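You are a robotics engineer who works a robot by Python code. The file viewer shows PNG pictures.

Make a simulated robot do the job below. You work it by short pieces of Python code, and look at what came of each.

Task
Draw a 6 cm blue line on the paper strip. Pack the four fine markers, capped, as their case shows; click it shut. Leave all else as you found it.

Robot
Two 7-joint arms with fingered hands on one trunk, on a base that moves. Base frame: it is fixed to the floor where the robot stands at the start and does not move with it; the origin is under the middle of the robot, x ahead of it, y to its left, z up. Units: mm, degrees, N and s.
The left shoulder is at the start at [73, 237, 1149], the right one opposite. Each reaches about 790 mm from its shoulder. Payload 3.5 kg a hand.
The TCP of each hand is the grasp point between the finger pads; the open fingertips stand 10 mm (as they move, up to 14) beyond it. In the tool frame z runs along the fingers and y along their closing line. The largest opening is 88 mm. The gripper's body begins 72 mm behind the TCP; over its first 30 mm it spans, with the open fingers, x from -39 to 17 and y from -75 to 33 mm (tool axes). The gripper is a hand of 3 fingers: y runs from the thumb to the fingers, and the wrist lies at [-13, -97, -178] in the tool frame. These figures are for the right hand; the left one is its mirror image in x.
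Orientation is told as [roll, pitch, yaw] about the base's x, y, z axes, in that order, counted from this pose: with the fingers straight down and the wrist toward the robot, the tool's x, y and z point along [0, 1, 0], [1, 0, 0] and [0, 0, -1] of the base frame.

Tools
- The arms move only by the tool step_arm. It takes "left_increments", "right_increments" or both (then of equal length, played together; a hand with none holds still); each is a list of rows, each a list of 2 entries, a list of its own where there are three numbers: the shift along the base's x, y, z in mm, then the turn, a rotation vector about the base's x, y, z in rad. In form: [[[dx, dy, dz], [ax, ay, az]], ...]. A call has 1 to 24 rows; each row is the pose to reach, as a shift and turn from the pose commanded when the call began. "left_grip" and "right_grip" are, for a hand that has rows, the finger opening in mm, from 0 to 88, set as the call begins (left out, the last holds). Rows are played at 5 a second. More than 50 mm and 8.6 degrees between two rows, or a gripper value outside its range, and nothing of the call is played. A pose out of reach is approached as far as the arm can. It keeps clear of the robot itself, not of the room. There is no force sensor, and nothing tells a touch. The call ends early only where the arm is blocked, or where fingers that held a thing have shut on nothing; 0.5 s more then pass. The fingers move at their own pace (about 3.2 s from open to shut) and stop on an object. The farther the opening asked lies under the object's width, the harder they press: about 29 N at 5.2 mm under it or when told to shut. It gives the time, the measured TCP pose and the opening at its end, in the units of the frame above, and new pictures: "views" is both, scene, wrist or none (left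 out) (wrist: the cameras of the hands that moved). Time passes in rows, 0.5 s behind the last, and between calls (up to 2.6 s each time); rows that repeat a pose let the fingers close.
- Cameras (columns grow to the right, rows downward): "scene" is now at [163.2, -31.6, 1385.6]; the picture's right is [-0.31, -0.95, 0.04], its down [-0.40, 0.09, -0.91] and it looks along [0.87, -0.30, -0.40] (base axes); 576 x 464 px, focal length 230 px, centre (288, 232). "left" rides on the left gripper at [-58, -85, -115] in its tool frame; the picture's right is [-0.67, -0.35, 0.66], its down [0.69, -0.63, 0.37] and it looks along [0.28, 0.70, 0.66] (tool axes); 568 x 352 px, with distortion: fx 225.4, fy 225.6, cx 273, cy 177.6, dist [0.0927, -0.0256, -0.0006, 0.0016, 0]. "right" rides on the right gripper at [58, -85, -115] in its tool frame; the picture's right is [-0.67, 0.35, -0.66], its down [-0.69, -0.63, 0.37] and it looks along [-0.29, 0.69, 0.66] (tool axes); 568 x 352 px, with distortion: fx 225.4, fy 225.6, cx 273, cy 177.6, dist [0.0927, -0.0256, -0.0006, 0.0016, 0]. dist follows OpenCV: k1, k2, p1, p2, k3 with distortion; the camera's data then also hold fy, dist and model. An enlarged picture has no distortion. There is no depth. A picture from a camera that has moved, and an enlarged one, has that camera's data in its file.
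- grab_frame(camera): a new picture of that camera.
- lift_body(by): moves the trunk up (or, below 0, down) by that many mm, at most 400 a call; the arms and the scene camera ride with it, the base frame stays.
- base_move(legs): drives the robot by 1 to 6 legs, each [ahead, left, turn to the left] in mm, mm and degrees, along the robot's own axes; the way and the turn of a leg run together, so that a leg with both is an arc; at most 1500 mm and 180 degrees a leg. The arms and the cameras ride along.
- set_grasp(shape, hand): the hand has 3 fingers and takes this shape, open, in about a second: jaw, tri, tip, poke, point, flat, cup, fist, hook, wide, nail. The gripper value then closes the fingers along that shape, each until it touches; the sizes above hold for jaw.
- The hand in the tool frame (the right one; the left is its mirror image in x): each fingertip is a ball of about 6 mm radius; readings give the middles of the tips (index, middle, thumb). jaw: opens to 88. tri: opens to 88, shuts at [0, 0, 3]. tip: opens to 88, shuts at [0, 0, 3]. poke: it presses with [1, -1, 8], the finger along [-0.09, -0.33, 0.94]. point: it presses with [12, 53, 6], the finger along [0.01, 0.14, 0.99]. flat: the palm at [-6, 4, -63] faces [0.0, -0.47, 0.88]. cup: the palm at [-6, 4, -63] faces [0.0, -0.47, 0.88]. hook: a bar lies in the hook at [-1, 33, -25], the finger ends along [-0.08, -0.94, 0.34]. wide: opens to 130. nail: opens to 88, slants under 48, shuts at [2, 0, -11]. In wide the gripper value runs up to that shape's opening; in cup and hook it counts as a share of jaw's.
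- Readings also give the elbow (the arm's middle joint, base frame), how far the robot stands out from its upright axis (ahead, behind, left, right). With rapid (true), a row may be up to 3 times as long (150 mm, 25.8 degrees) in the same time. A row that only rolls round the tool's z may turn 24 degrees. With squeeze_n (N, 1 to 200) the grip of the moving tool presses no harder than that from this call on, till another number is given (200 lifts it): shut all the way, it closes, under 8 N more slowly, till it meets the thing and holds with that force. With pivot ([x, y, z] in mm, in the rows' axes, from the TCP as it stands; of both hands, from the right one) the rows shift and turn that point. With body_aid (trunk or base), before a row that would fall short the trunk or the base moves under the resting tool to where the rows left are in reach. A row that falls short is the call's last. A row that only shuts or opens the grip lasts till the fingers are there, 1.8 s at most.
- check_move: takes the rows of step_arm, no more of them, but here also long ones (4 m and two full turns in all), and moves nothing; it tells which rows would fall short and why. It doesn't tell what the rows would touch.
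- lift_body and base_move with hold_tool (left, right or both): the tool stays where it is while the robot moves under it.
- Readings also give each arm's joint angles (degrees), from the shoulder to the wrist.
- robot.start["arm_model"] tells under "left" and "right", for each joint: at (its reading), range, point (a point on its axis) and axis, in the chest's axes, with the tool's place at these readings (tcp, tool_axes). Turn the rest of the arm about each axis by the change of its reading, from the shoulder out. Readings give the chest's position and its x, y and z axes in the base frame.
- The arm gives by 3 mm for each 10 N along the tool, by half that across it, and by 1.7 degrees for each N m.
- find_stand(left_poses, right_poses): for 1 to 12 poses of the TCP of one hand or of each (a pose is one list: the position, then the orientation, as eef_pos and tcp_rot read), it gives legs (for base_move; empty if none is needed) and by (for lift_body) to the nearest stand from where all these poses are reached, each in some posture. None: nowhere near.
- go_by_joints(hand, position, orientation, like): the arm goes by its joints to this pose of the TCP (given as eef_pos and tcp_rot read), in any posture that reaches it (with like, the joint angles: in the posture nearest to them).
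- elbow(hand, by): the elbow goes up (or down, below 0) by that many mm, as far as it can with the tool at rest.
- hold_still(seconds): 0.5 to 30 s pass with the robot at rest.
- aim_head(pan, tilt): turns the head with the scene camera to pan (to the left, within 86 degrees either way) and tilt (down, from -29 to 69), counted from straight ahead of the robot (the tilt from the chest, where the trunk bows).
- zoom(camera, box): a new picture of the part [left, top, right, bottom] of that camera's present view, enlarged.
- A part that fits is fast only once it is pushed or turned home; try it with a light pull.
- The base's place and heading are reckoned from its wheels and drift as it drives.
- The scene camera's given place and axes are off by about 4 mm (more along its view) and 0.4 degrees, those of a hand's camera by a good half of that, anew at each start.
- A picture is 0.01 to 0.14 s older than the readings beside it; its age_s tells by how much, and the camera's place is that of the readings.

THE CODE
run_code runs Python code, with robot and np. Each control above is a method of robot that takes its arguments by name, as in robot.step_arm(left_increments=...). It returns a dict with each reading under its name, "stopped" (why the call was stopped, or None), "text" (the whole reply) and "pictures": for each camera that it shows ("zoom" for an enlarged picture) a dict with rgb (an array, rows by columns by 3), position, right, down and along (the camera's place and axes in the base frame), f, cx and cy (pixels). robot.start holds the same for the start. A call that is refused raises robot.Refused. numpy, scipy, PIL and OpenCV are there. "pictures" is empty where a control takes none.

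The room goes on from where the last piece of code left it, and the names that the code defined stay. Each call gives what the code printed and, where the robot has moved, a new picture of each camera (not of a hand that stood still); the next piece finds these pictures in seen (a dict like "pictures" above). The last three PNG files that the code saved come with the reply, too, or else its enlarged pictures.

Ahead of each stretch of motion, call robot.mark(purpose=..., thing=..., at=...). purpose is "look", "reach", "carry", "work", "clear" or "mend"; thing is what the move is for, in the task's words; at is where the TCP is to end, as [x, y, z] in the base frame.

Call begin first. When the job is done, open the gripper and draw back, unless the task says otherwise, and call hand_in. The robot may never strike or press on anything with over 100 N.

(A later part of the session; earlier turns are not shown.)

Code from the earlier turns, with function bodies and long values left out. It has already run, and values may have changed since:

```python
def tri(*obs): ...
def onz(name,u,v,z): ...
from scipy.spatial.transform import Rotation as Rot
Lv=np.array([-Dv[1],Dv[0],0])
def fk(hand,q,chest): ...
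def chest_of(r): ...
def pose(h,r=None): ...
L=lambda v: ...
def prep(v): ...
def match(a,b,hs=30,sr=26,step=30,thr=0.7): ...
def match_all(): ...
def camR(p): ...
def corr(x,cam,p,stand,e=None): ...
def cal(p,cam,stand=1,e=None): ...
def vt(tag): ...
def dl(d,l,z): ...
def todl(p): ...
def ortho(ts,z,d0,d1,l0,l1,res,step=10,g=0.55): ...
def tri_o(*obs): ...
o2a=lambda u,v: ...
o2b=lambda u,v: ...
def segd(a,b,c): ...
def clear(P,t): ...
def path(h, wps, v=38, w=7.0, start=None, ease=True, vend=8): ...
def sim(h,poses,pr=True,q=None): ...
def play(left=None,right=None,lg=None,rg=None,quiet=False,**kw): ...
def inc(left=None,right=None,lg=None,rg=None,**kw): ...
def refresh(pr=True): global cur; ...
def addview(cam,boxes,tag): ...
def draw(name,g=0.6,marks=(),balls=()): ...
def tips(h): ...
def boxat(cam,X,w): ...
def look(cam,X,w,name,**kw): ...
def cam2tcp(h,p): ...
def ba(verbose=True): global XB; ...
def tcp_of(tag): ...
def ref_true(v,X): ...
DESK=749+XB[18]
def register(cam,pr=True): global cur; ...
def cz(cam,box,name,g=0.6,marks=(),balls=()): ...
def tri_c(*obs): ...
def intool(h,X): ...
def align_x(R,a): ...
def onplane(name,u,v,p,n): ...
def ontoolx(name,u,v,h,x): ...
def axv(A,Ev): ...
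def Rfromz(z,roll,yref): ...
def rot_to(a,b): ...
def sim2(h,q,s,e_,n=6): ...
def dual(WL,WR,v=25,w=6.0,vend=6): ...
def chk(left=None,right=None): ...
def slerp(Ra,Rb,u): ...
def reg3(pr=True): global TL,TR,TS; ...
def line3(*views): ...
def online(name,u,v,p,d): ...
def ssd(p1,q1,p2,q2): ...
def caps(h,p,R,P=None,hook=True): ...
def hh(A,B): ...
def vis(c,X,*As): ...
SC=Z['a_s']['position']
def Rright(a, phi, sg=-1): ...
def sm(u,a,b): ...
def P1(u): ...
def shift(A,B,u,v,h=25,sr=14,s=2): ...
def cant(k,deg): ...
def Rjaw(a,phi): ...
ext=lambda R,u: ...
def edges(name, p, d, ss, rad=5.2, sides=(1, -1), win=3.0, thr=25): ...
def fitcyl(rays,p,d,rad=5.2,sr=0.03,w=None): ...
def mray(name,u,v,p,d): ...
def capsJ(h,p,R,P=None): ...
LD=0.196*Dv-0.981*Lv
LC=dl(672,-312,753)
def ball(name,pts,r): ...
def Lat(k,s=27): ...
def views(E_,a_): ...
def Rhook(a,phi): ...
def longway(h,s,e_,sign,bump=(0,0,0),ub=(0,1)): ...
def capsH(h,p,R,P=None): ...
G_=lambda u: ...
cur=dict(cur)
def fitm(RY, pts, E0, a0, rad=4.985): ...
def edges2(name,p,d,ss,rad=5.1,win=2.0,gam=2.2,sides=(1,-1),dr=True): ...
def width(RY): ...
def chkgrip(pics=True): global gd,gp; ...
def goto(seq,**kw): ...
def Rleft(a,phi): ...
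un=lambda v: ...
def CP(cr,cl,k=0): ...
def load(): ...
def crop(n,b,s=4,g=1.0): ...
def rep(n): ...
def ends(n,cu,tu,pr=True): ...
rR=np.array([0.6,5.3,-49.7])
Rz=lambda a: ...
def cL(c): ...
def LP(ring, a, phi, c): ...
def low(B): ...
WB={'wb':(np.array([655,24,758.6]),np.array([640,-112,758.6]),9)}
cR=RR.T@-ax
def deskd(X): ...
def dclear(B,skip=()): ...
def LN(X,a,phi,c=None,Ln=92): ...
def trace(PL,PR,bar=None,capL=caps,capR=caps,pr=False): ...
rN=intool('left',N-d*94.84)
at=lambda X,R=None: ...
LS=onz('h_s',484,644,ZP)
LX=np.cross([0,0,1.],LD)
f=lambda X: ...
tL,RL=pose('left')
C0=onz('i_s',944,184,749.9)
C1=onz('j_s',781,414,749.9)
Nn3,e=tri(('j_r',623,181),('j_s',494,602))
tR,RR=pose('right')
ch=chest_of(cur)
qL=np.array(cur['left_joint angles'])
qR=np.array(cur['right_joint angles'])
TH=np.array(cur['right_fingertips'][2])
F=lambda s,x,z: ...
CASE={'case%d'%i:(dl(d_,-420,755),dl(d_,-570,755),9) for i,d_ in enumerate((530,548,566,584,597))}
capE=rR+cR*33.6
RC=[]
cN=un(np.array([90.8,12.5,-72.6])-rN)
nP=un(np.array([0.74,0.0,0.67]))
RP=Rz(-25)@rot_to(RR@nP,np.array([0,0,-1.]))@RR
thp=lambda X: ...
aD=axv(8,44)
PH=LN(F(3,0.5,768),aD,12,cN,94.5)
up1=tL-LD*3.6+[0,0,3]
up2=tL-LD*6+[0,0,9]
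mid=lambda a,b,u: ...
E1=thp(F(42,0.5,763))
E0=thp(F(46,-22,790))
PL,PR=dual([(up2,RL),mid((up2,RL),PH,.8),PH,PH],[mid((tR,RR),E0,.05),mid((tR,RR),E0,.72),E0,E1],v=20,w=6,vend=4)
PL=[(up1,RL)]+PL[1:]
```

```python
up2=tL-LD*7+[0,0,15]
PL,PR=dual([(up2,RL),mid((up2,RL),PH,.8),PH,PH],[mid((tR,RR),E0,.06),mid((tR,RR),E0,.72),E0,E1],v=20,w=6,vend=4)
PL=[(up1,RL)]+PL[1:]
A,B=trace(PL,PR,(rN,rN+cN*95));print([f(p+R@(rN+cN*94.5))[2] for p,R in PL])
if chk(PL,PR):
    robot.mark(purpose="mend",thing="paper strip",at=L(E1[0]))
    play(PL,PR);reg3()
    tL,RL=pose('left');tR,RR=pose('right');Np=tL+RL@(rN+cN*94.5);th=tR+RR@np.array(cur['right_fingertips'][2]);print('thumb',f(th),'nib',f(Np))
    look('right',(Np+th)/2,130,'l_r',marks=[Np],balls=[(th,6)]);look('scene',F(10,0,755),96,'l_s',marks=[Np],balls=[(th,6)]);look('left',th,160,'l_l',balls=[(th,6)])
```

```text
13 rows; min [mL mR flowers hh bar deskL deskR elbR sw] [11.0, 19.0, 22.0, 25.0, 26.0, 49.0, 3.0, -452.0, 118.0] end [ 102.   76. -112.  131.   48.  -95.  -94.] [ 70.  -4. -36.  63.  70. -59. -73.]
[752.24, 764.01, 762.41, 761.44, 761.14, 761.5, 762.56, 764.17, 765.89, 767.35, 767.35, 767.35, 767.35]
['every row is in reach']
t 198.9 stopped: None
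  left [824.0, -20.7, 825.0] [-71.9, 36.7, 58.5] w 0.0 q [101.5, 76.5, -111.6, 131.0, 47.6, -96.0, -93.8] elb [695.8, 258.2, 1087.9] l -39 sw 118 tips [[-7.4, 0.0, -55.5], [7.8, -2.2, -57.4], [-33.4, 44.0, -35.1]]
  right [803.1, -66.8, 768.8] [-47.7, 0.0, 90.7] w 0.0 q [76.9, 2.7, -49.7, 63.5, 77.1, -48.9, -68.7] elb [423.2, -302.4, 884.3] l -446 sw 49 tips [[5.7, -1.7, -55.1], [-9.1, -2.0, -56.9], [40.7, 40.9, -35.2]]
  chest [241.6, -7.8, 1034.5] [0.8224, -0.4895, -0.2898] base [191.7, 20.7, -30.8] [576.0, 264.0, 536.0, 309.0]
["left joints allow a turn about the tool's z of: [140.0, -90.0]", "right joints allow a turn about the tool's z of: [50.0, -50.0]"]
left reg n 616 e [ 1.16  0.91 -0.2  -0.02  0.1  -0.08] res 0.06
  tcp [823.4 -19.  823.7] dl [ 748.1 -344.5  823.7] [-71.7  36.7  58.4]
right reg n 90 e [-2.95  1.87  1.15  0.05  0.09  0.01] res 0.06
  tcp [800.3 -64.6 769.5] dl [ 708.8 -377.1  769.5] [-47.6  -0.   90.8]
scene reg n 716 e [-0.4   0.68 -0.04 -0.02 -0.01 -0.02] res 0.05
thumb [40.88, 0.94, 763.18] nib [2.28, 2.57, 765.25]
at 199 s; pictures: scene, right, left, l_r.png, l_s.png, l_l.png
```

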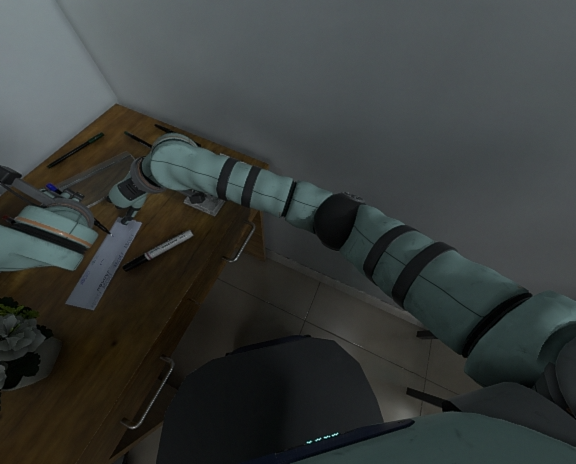

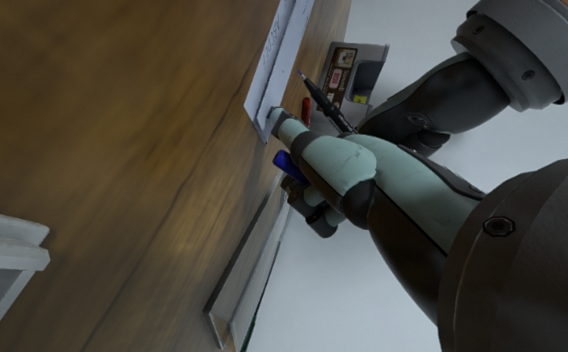

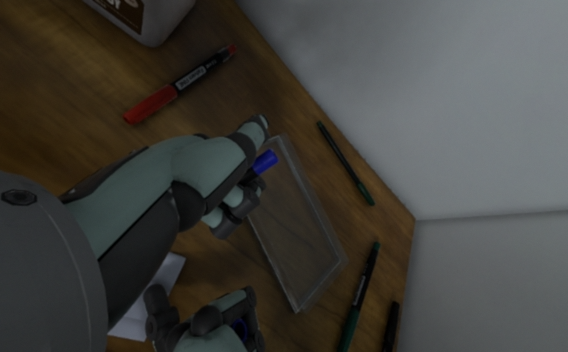

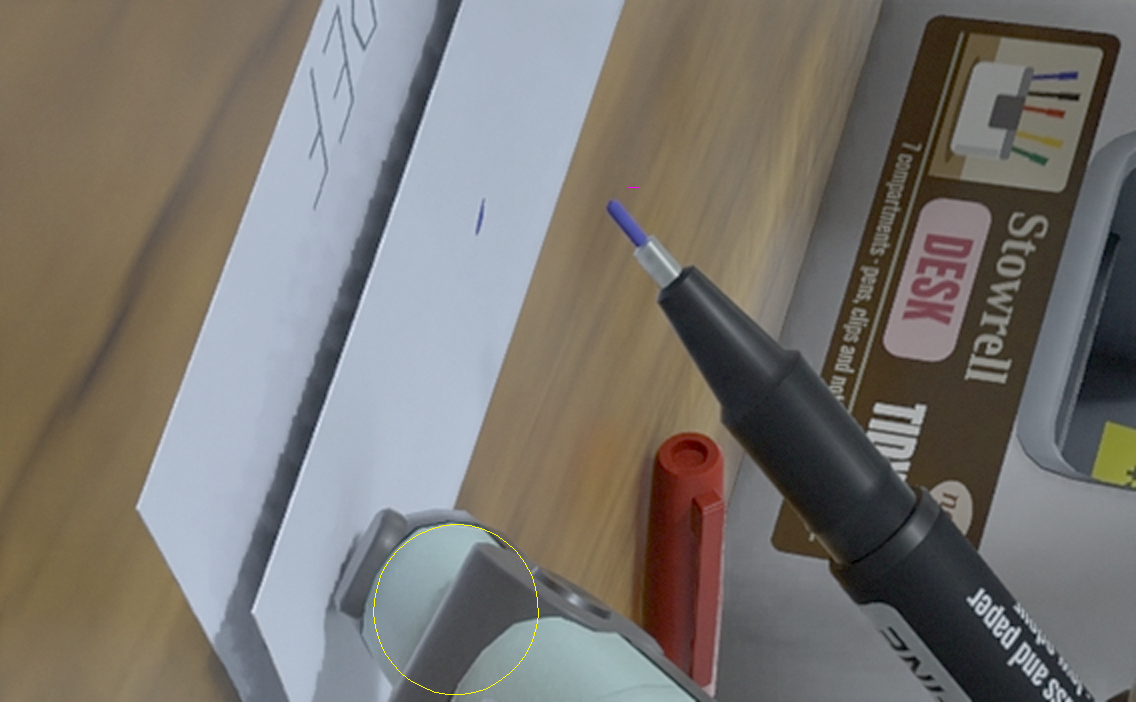

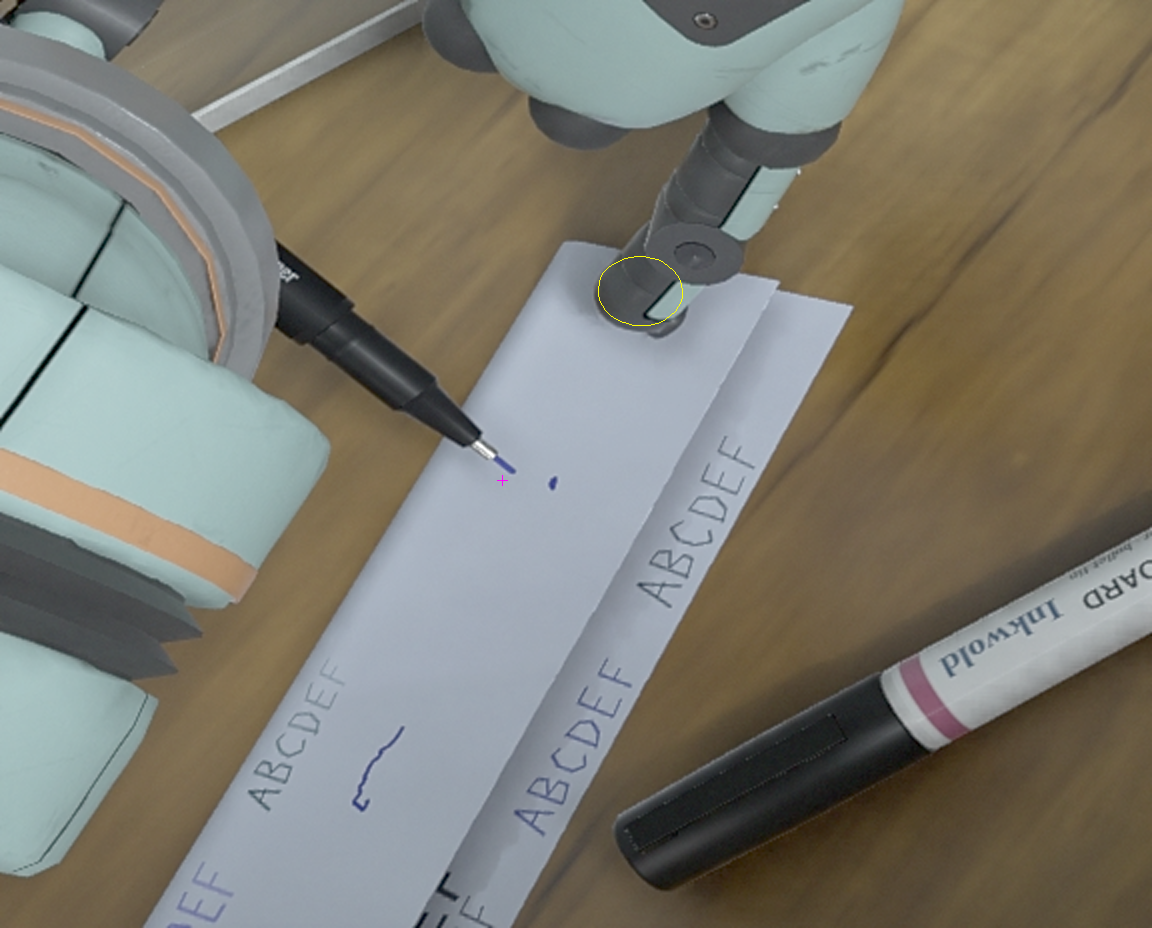

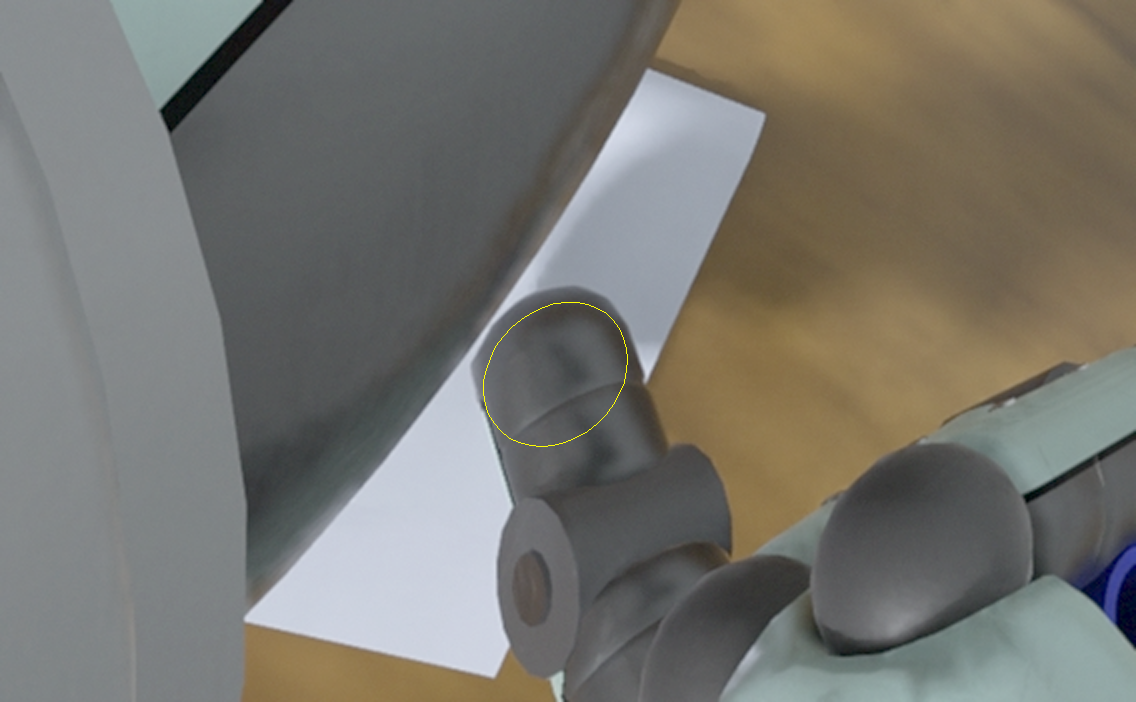

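```python
Nn,e=tri(('l_r',609,203),('l_s',514,471));print('nib',f(Nn),e,intool('left',Nn))
D_,e=tri(('l_r',481,216),('l_s',553,483));print('dot',f(D_),e)
DR=LD*51.6-LX*5.2
rows=[np.array([0,0,-4.5]),np.array([0,0,-7.5]),np.array([0,0,-8.5]),DR*0.06+[0,0,-8.5],DR*0.16+[0,0,-8.5]]
robot.mark(purpose="mend",thing="paper strip",at=L(tR+DR+[0,0,-8.5]))
inc(right=rows);reg3(False)
tR,RR=pose('right');th=tR+RR@np.array(cur['right_fingertips'][2]);print('thumb',f(th))
look('right',(Np+th)/2,130,'m_r');look('scene',F(10,0,755),96,'m_s',marks=[C1])
```

```text
nib [4.43, 2.33, 764.08] [0.2 0.2] [ 91.9  12.3 -70.4]
dot [6.64, 3.09, 754.2] [0.1 0.1]
t 200.1 stopped: None
  right [806.4, -74.3, 761.8] [-47.6, -0.2, 90.8] w 0.0 q [76.8, 2.6, -49.2, 61.4, 79.0, -48.4, -71.9] elb [421.0, -300.2, 882.3] l -443 sw 49 tips [[5.7, -1.7, -55.1], [-9.1, -2.0, -56.9], [40.4, 42.3, -36.2]]
  chest [241.5, -7.8, 1034.5] [0.8225, -0.4895, -0.2897] base [191.7, 20.7, -30.8] [583.0, 264.0, 536.0, 309.0]
["right joints allow a turn about the tool's z of: [50.0, -50.0]"]
thumb [47.19, 0.81, 757.92]
at 200 s; pictures: scene, right, m_r.png, m_s.png
```

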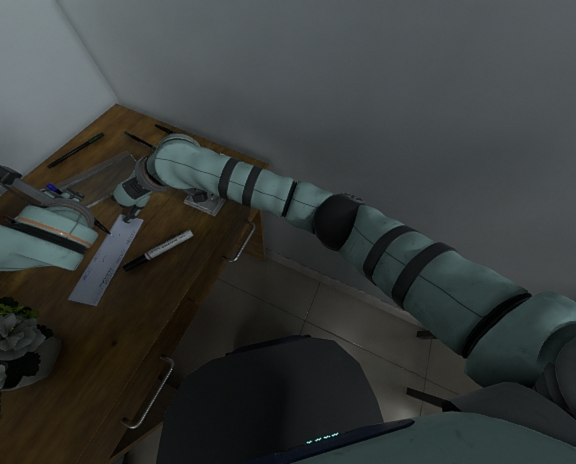

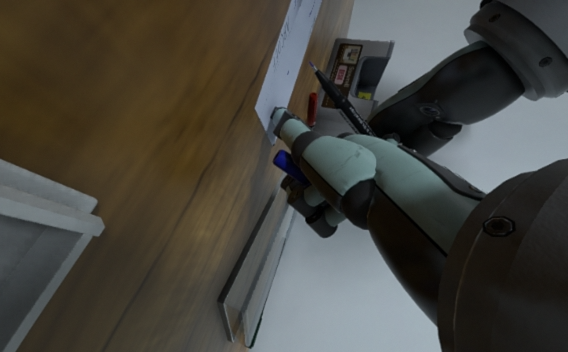

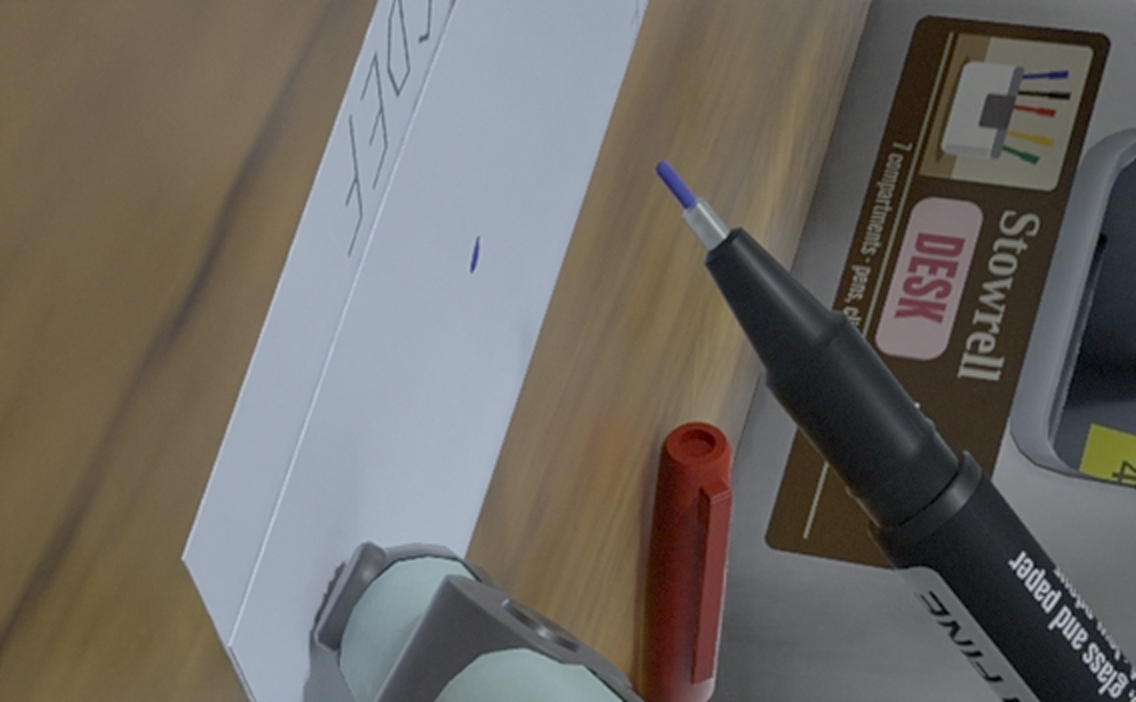

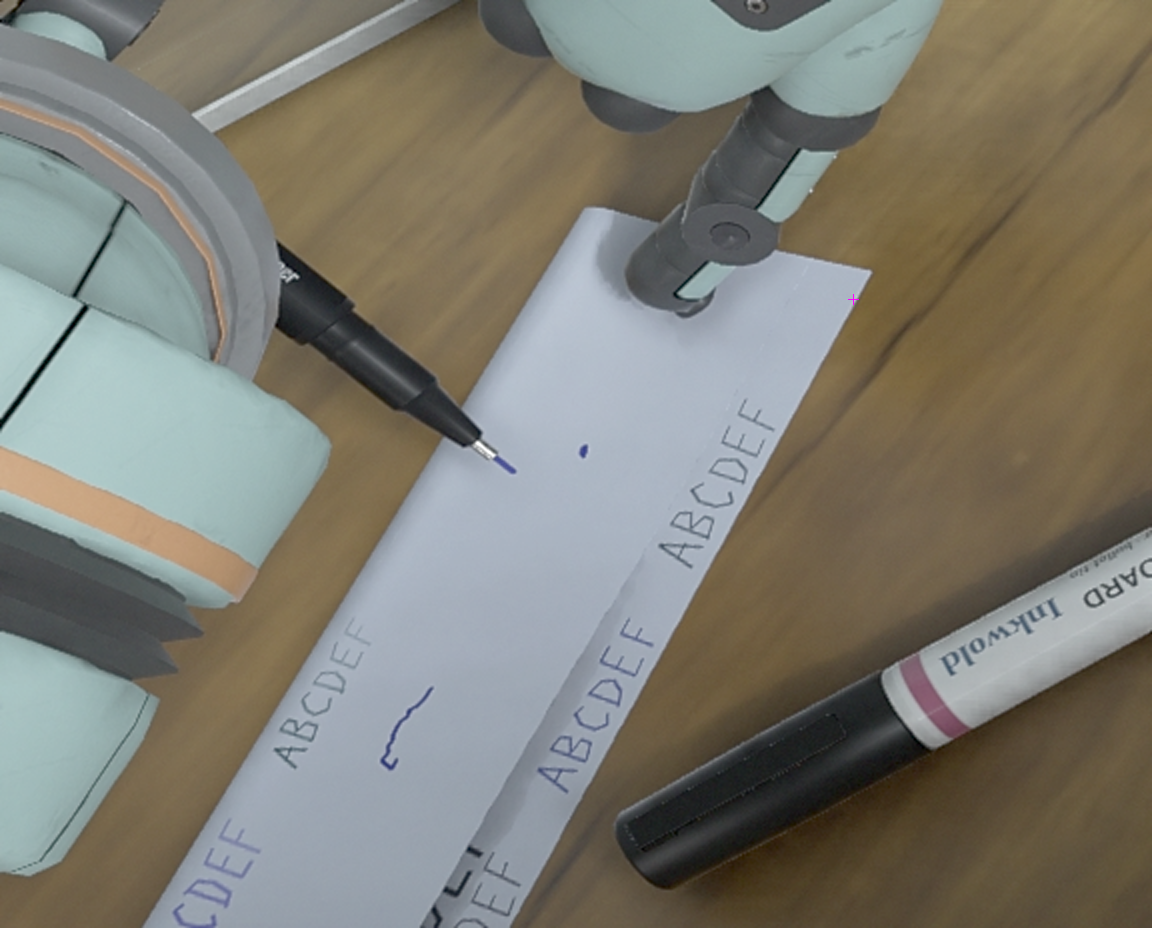

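```python
C2=onz('m_s',872,271,749.9);rem=C0-C2;print(f(C2),rem, 'cam',todl(tR+RR@[58,-85,-115]))
us=(0.1,0.3,0.55,0.78,0.93,1)
PRr=[(tR+rem*u,RR) for u in us];PLl=[(tL+np.array([0,0,-9.0])*u,RL) for u in us]
print([round(hh(caps('right',*p),CASE)[0]) for p in PRr])
if chk(PLl,PRr):
    robot.mark(purpose="mend",thing="paper strip",at=L(PRr[-1][0]))
    play(PLl,PRr);reg3(False)
    tL,RL=pose('left');tR,RR=pose('right');th=tR+RR@np.array(cur['right_fingertips'][2]);print('thumb',f(th))
    NT=np.array([91.9,12.3,-70.4]);Np=tL+RL@NT
    look('right',F(30,0,755),130,'n_r',marks=[Np]);look('scene',LC,96,'n_s',marks=[C0,Np])
```

```text
[59.11, -24.87, 749.9] [ 21.7 -40.1   0. ] cam [ 562.6 -415.6  797.5]
[14, 14, 14, 14, 14, 14]
['every row is in reach']
t 202.1 stopped: None
  left [824.0, -19.9, 816.2] [-71.9, 36.7, 58.4] w 0.0 q [100.3, 75.7, -111.8, 130.1, 46.5, -95.8, -93.2] elb [698.2, 254.0, 1077.2] l -44 sw 118 tips [[-7.4, 0.0, -55.5], [7.8, -2.2, -57.4], [-33.4, 44.0, -35.1]]
  right [829.2, -114.3, 762.0] [-47.5, -0.3, 90.7] w 0.0 q [78.9, 2.7, -44.7, 52.4, 88.3, -50.1, -84.2] elb [431.9, -299.8, 892.0] l -447 sw 47 tips [[6.3, -1.7, -56.2], [-9.1, -2.0, -56.9], [39.0, 43.2, -36.7]]
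  chest [241.2, -7.7, 1034.5] [0.8225, -0.4896, -0.2894] base [191.7, 20.7, -30.8] [622.0, 264.0, 534.0, 309.0]
["left joints allow a turn about the tool's z of: [140.0, -90.0]", "right joints allow a turn about the tool's z of: [60.0, -40.0]"]
thumb [92.76, -2.62, 758.4]
at 202 s; pictures: scene, right, left, n_r.png, n_s.png
```

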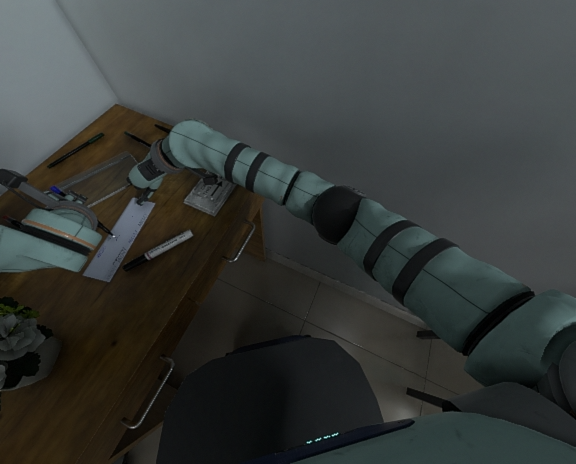

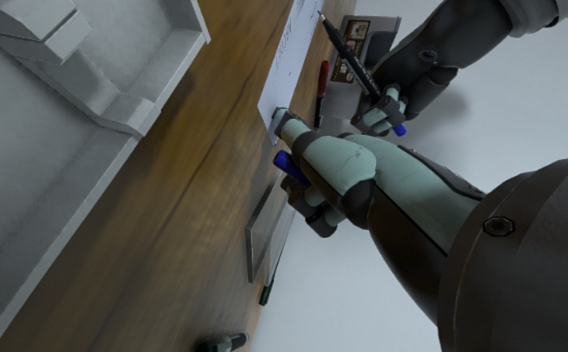

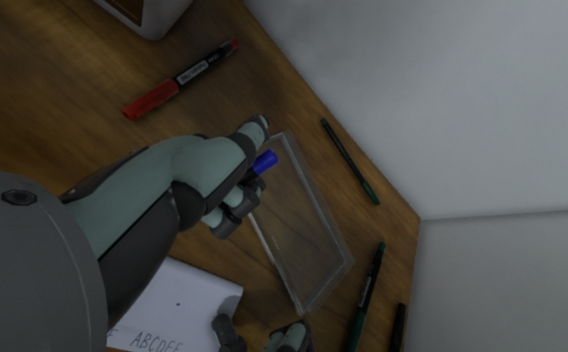

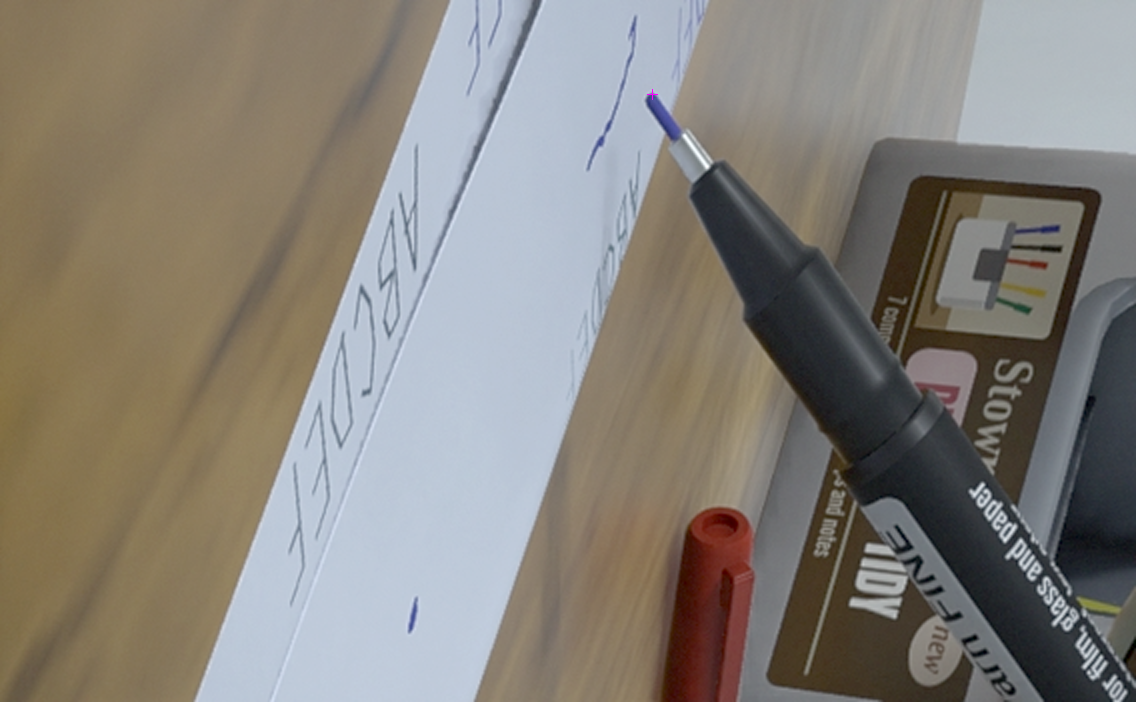

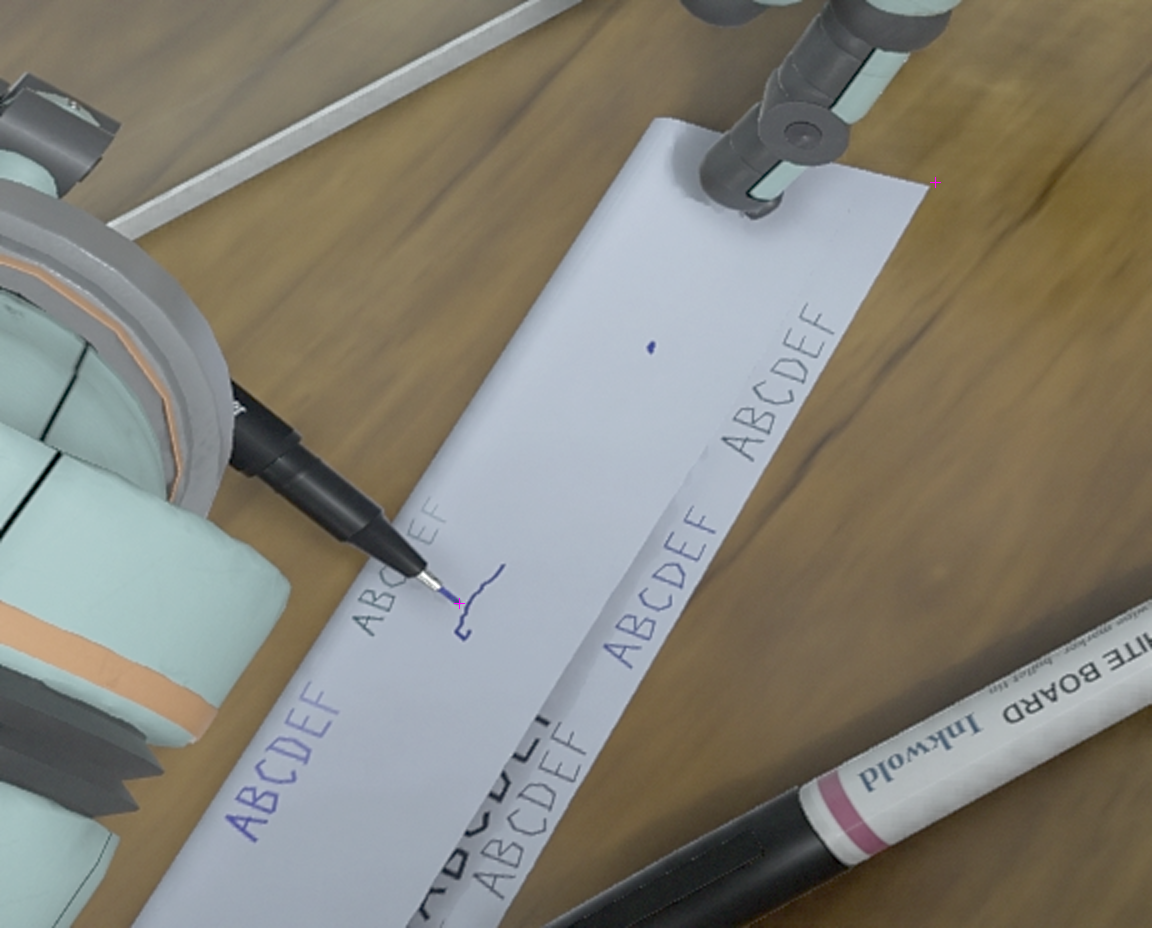

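```python
Nn,e=tri(('n_r',650,96),('n_s',459,602));print('nib',f(Nn),e,intool('left',Nn))
D_,e=tri(('n_r',413,616),('n_s',651,348));print('dot',f(D_),e)
P1_,e=tri(('n_r',588,170),('n_s',503,565));print('end',f(P1_),e)
P0_,e=tri(('n_r',635,17),('n_s',461,639));print('start',f(P0_),e)
pts=np.array([f(onz('n_s',*p,(P0_[2]+P1_[2])/2))[:2] for p in ((458,630),(465,615),(470,603),(482,585),(503,565))]+[f(D_)[:2]]);print(pts.tolist())
n0=np.array(f(Nn));s0=f(P0_)[0]
seq=[(3.2,-2.2),(2.6,-0.4),(3.5,0.9),(7,1.7),(13,2.2),(20,2.7),(27,3.2),(34,3.7),(41,4.2),(48,4.7),(54,5.1),(58.5,5.5),(60,5.7)]
xs=lambda s:np.interp(s,[s0+2,s0+7,s0+14,pts[-1,0]],[pts[0,1],pts[2,1]-0.4,pts[4,1]+0.5,pts[-1,1]])
rows=[LD*(s0+s-n0[0]+0.85*max(dz,0))+LX*(xs(s0+s)-n0[1]+0.62*max(dz,0))+[0,0,750.1-n0[2]-dz] for s,dz in seq]
trace([(tL+r,RL) for r in rows],[],(rN,NT))
robot.mark(purpose="work",thing="blue line on the paper strip",at=L(tL+rows[-1]))
inc(rows);reg3(False)
tL,RL=pose('left');Np=tL+RL@NT;print('nib if free',f(Np))
look('right',F(35,0,755),150,'o_r');look('scene',LC,96,'o_s',marks=[C0]);look('left',F(50,0,752),130,'o_l')
```

```text
nib [4.91, 2.79, 755.9] [0.1 0.1] [ 91.9  12.4 -70.2]
dot [59.07, 0.52, 751.52] [0. 0.]
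end [13.79, 1.94, 752.97] [0.1 0.1]
start [-0.59, 0.83, 753.22] [0.3 0.3]
[[0.97, 2.58], [3.75, 2.93], [5.96, 3.3], [9.47, 3.15], [13.72, 1.76], [59.07, 0.52]]
13 rows; min [mL mR flowers hh bar deskL deskR elbR sw] [14.0, 26.0, 24.0, 16.0, 19.0, 37.0, -4.0, -446.0, 118.0] end [ 101.   67. -110.  117.   48.  -90.  -98.] [ 79.   3. -44.  52.  89. -50. -85.]
t 205.1 stopped: None
  left [857.1, -70.6, 803.1] [-71.8, 36.6, 58.3] w 0.0 q [101.5, 66.6, -110.7, 117.5, 48.8, -90.3, -96.5] elb [707.6, 206.4, 1069.7] l -92 sw 119 tips [[-7.4, 0.0, -55.5], [7.8, -2.2, -57.4], [-33.4, 44.0, -35.1]]
  chest [241.4, -8.0, 1034.3] [0.8224, -0.4895, -0.2899] base [191.7, 20.7, -30.8] [622.0, 264.0, 501.0, 309.0]
["left joints allow a turn about the tool's z of: [150.0, -90.0]"]
nib if free [63.5, 2.82, 744.63]
at 205 s; pictures: scene, left, o_r.png, o_s.png, o_l.png
```

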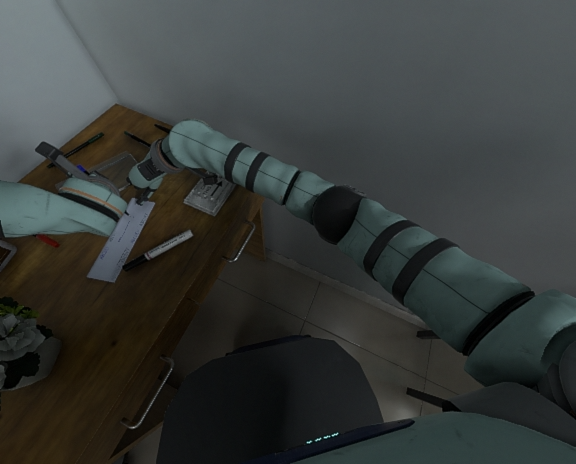

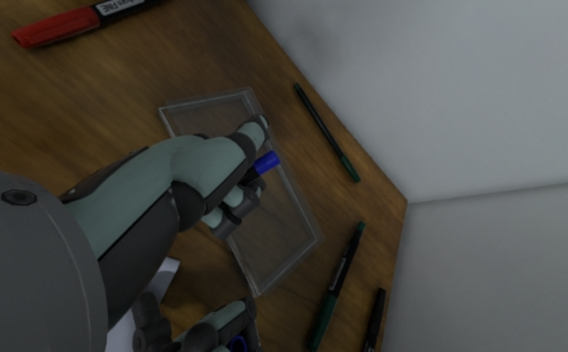

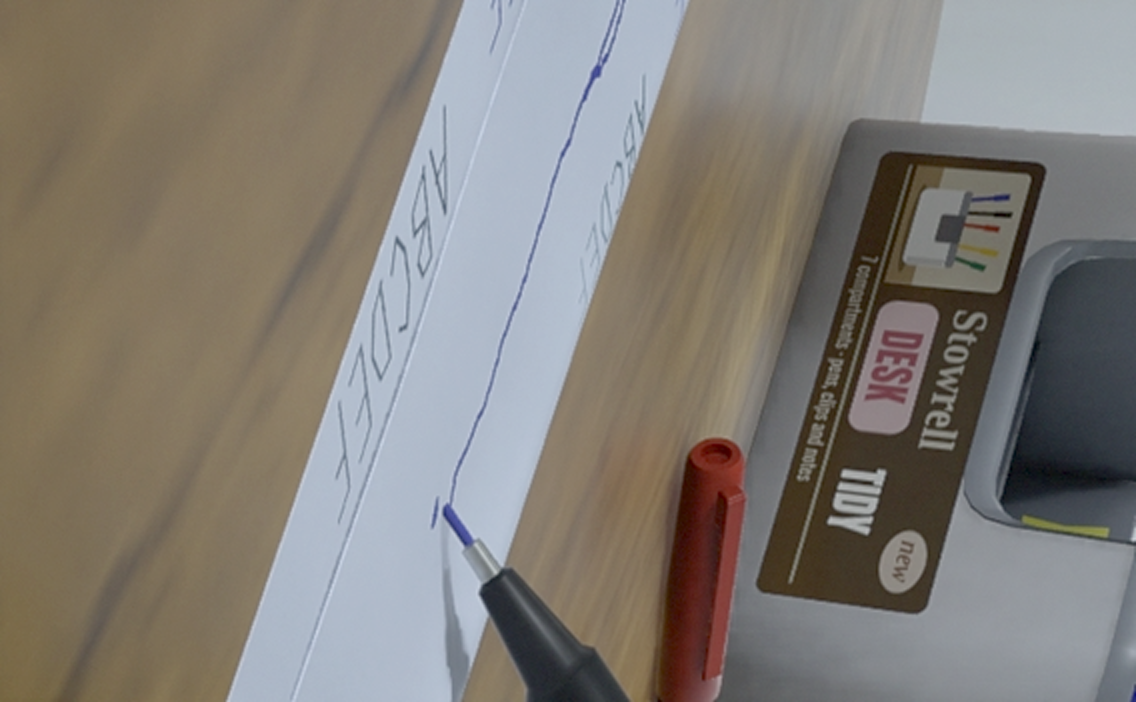

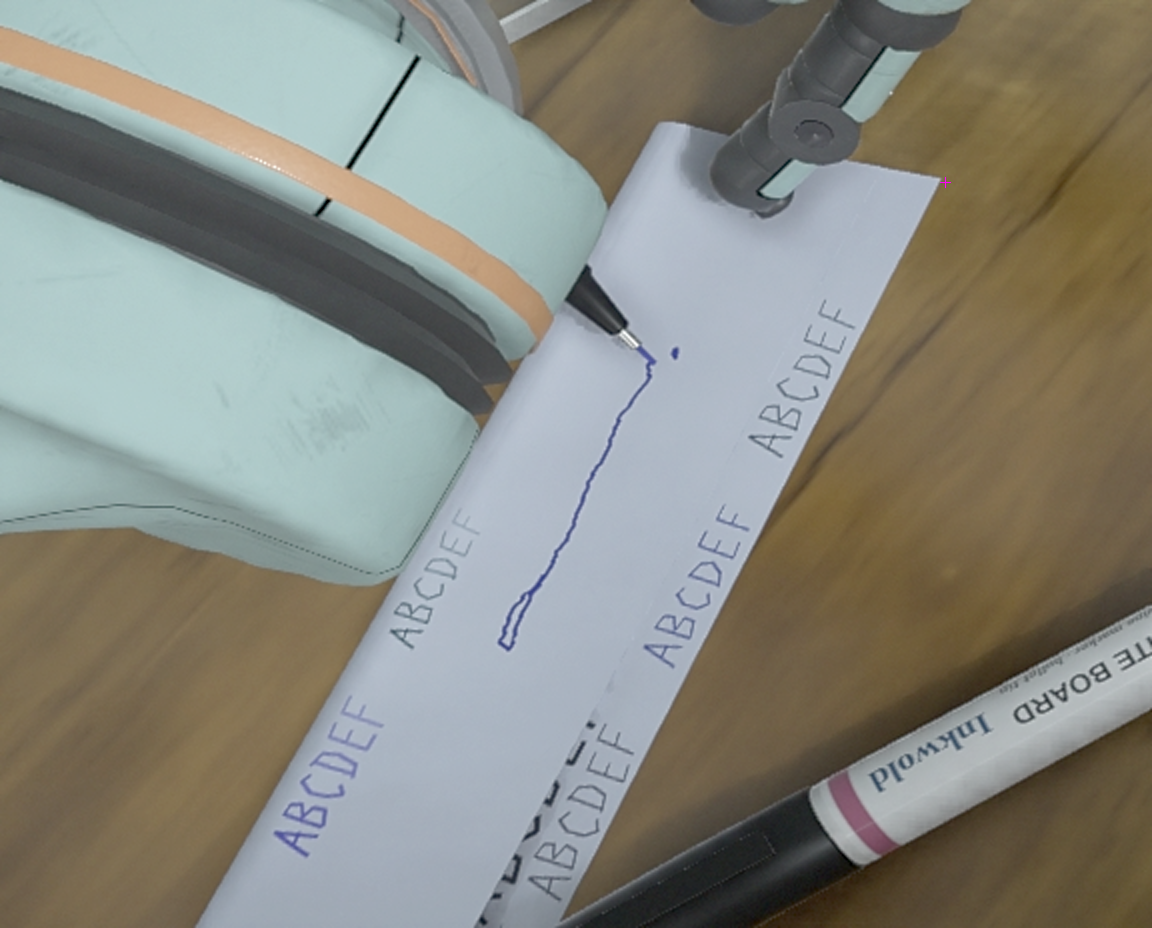

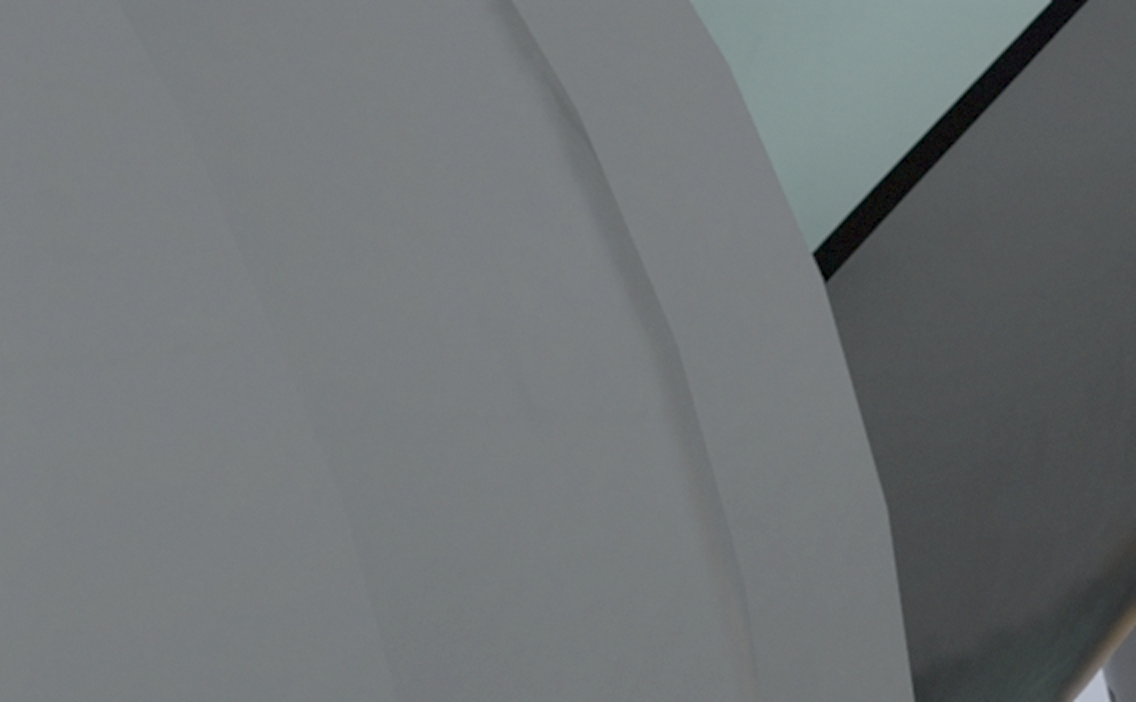

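```python
Nn,e=tri(('o_r',445,506),('o_s',654,361));print('nib',f(Nn),e,intool('left',Nn))
D_,e=tri(('o_r',435,513),('o_s',675,354));print('dot',f(D_),e)
P0_=onz('o_s',503,650,750.4);print('start',f(P0_),'length',np.linalg.norm(Nn-P0_),'to dot',np.linalg.norm(D_-P0_))
u=un(Nn-P0_);v=np.cross([0,0,1],u)
print([np.round([(onz('o_s',*p,750.3)-P0_)@u,(onz('o_s',*p,750.3)-P0_)@v],1).tolist() for p in ((510,649),(510,615),(541,582),(570,531),(598,465),(617,420),(648,377),(675,354))])
```

```text
nib [56.48, 0.93, 750.41] [0.3 0.3] [ 89.1   9.7 -78.9]
dot [58.93, -1.46, 750.31] [0. 0.]
start [-0.3, -2.7, 750.4] length 56.868936324780876 to dot 59.217045030986206
[[0.4, -1.0], [6.3, 1.9], [13.0, -0.3], [23.0, -0.6], [35.8, 0.5], [44.8, 1.3], [53.9, -0.1], [59.2, -2.6]]
at 205 s; pictures: none, as the robot has not moved
```

```python
e1=LD*3.9-LX*1.9+[0,0,-1.1]
rowsL=[e1*0.5+[0,0,-0.2],e1,e1-LD*0.8-LX*1.0+[0,0,2.2],e1-LD*1.5-LX*1.5+[0,0,10],e1-LD*6+[0,0,24],e1-LD*14+[0,0,40]]
z3=np.zeros(3)
rowsR=[z3,z3,z3,np.array([0,0,2.]),np.array([0,0,8.])-LX*1,np.array([0,0,20.])-LX*10]
tL,RL=pose('left');tR,RR=pose('right')
trace([(tL+r,RL) for r in rowsL],[(tR+r,RR) for r in rowsR],(rN,NT))
robot.mark(purpose="work",thing="blue line on the paper strip",at=L(tL+rowsL[-1]))
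inc(rowsL,rowsR);reg3(False)
tL,RL=pose('left');tR,RR=pose('right');Np=tL+RL@np.array([90,10,-76]);gr=tR+RR@rR
look('right',Np,150,'q_r',marks=[Np]);look('scene',LC,110,'q_s',marks=[Np]);look('left',gr,130,'q_l')
```

```text
6 rows; min [mL mR flowers hh bar deskL deskR elbR sw] [21.0, 26.0, 57.0, 12.0, 15.0, 36.0, -4.0, -461.0, 118.0] end [ 106.   71. -110.  123.   53.  -92.  -99.] [ 79.   6. -45.  59.  87. -52. -79.]
t 206.8 stopped: None
  left [850.1, -63.1, 844.3] [-71.7, 36.8, 58.5] w 0.0 q [105.9, 71.5, -109.3, 123.1, 53.8, -92.2, -99.2] elb [703.9, 225.2, 1094.8] l -73 sw 117 tips [[-7.4, 0.0, -55.5], [7.8, -2.2, -57.4], [-33.4, 44.0, -35.1]]
  right [818.9, -120.9, 780.1] [-47.8, 0.2, 90.8] w 0.0 q [78.5, 6.2, -45.5, 59.7, 86.5, -52.3, -77.8] elb [424.7, -319.5, 893.3] l -462 sw 49 tips [[6.3, -1.6, -54.8], [-9.1, -2.0, -56.9], [40.9, 40.7, -36.0]]
  chest [241.5, -8.2, 1034.3] [0.8224, -0.4894, -0.2901] base [191.7, 20.7, -30.8] [618.0, 264.0, 513.0, 307.0]
["left joints allow a turn about the tool's z of: [140.0, -90.0]", "right joints allow a turn about the tool's z of: [60.0, -60.0]"]
at 207 s; pictures: scene, right, left, q_r.png, q_s.png, q_l.png
```

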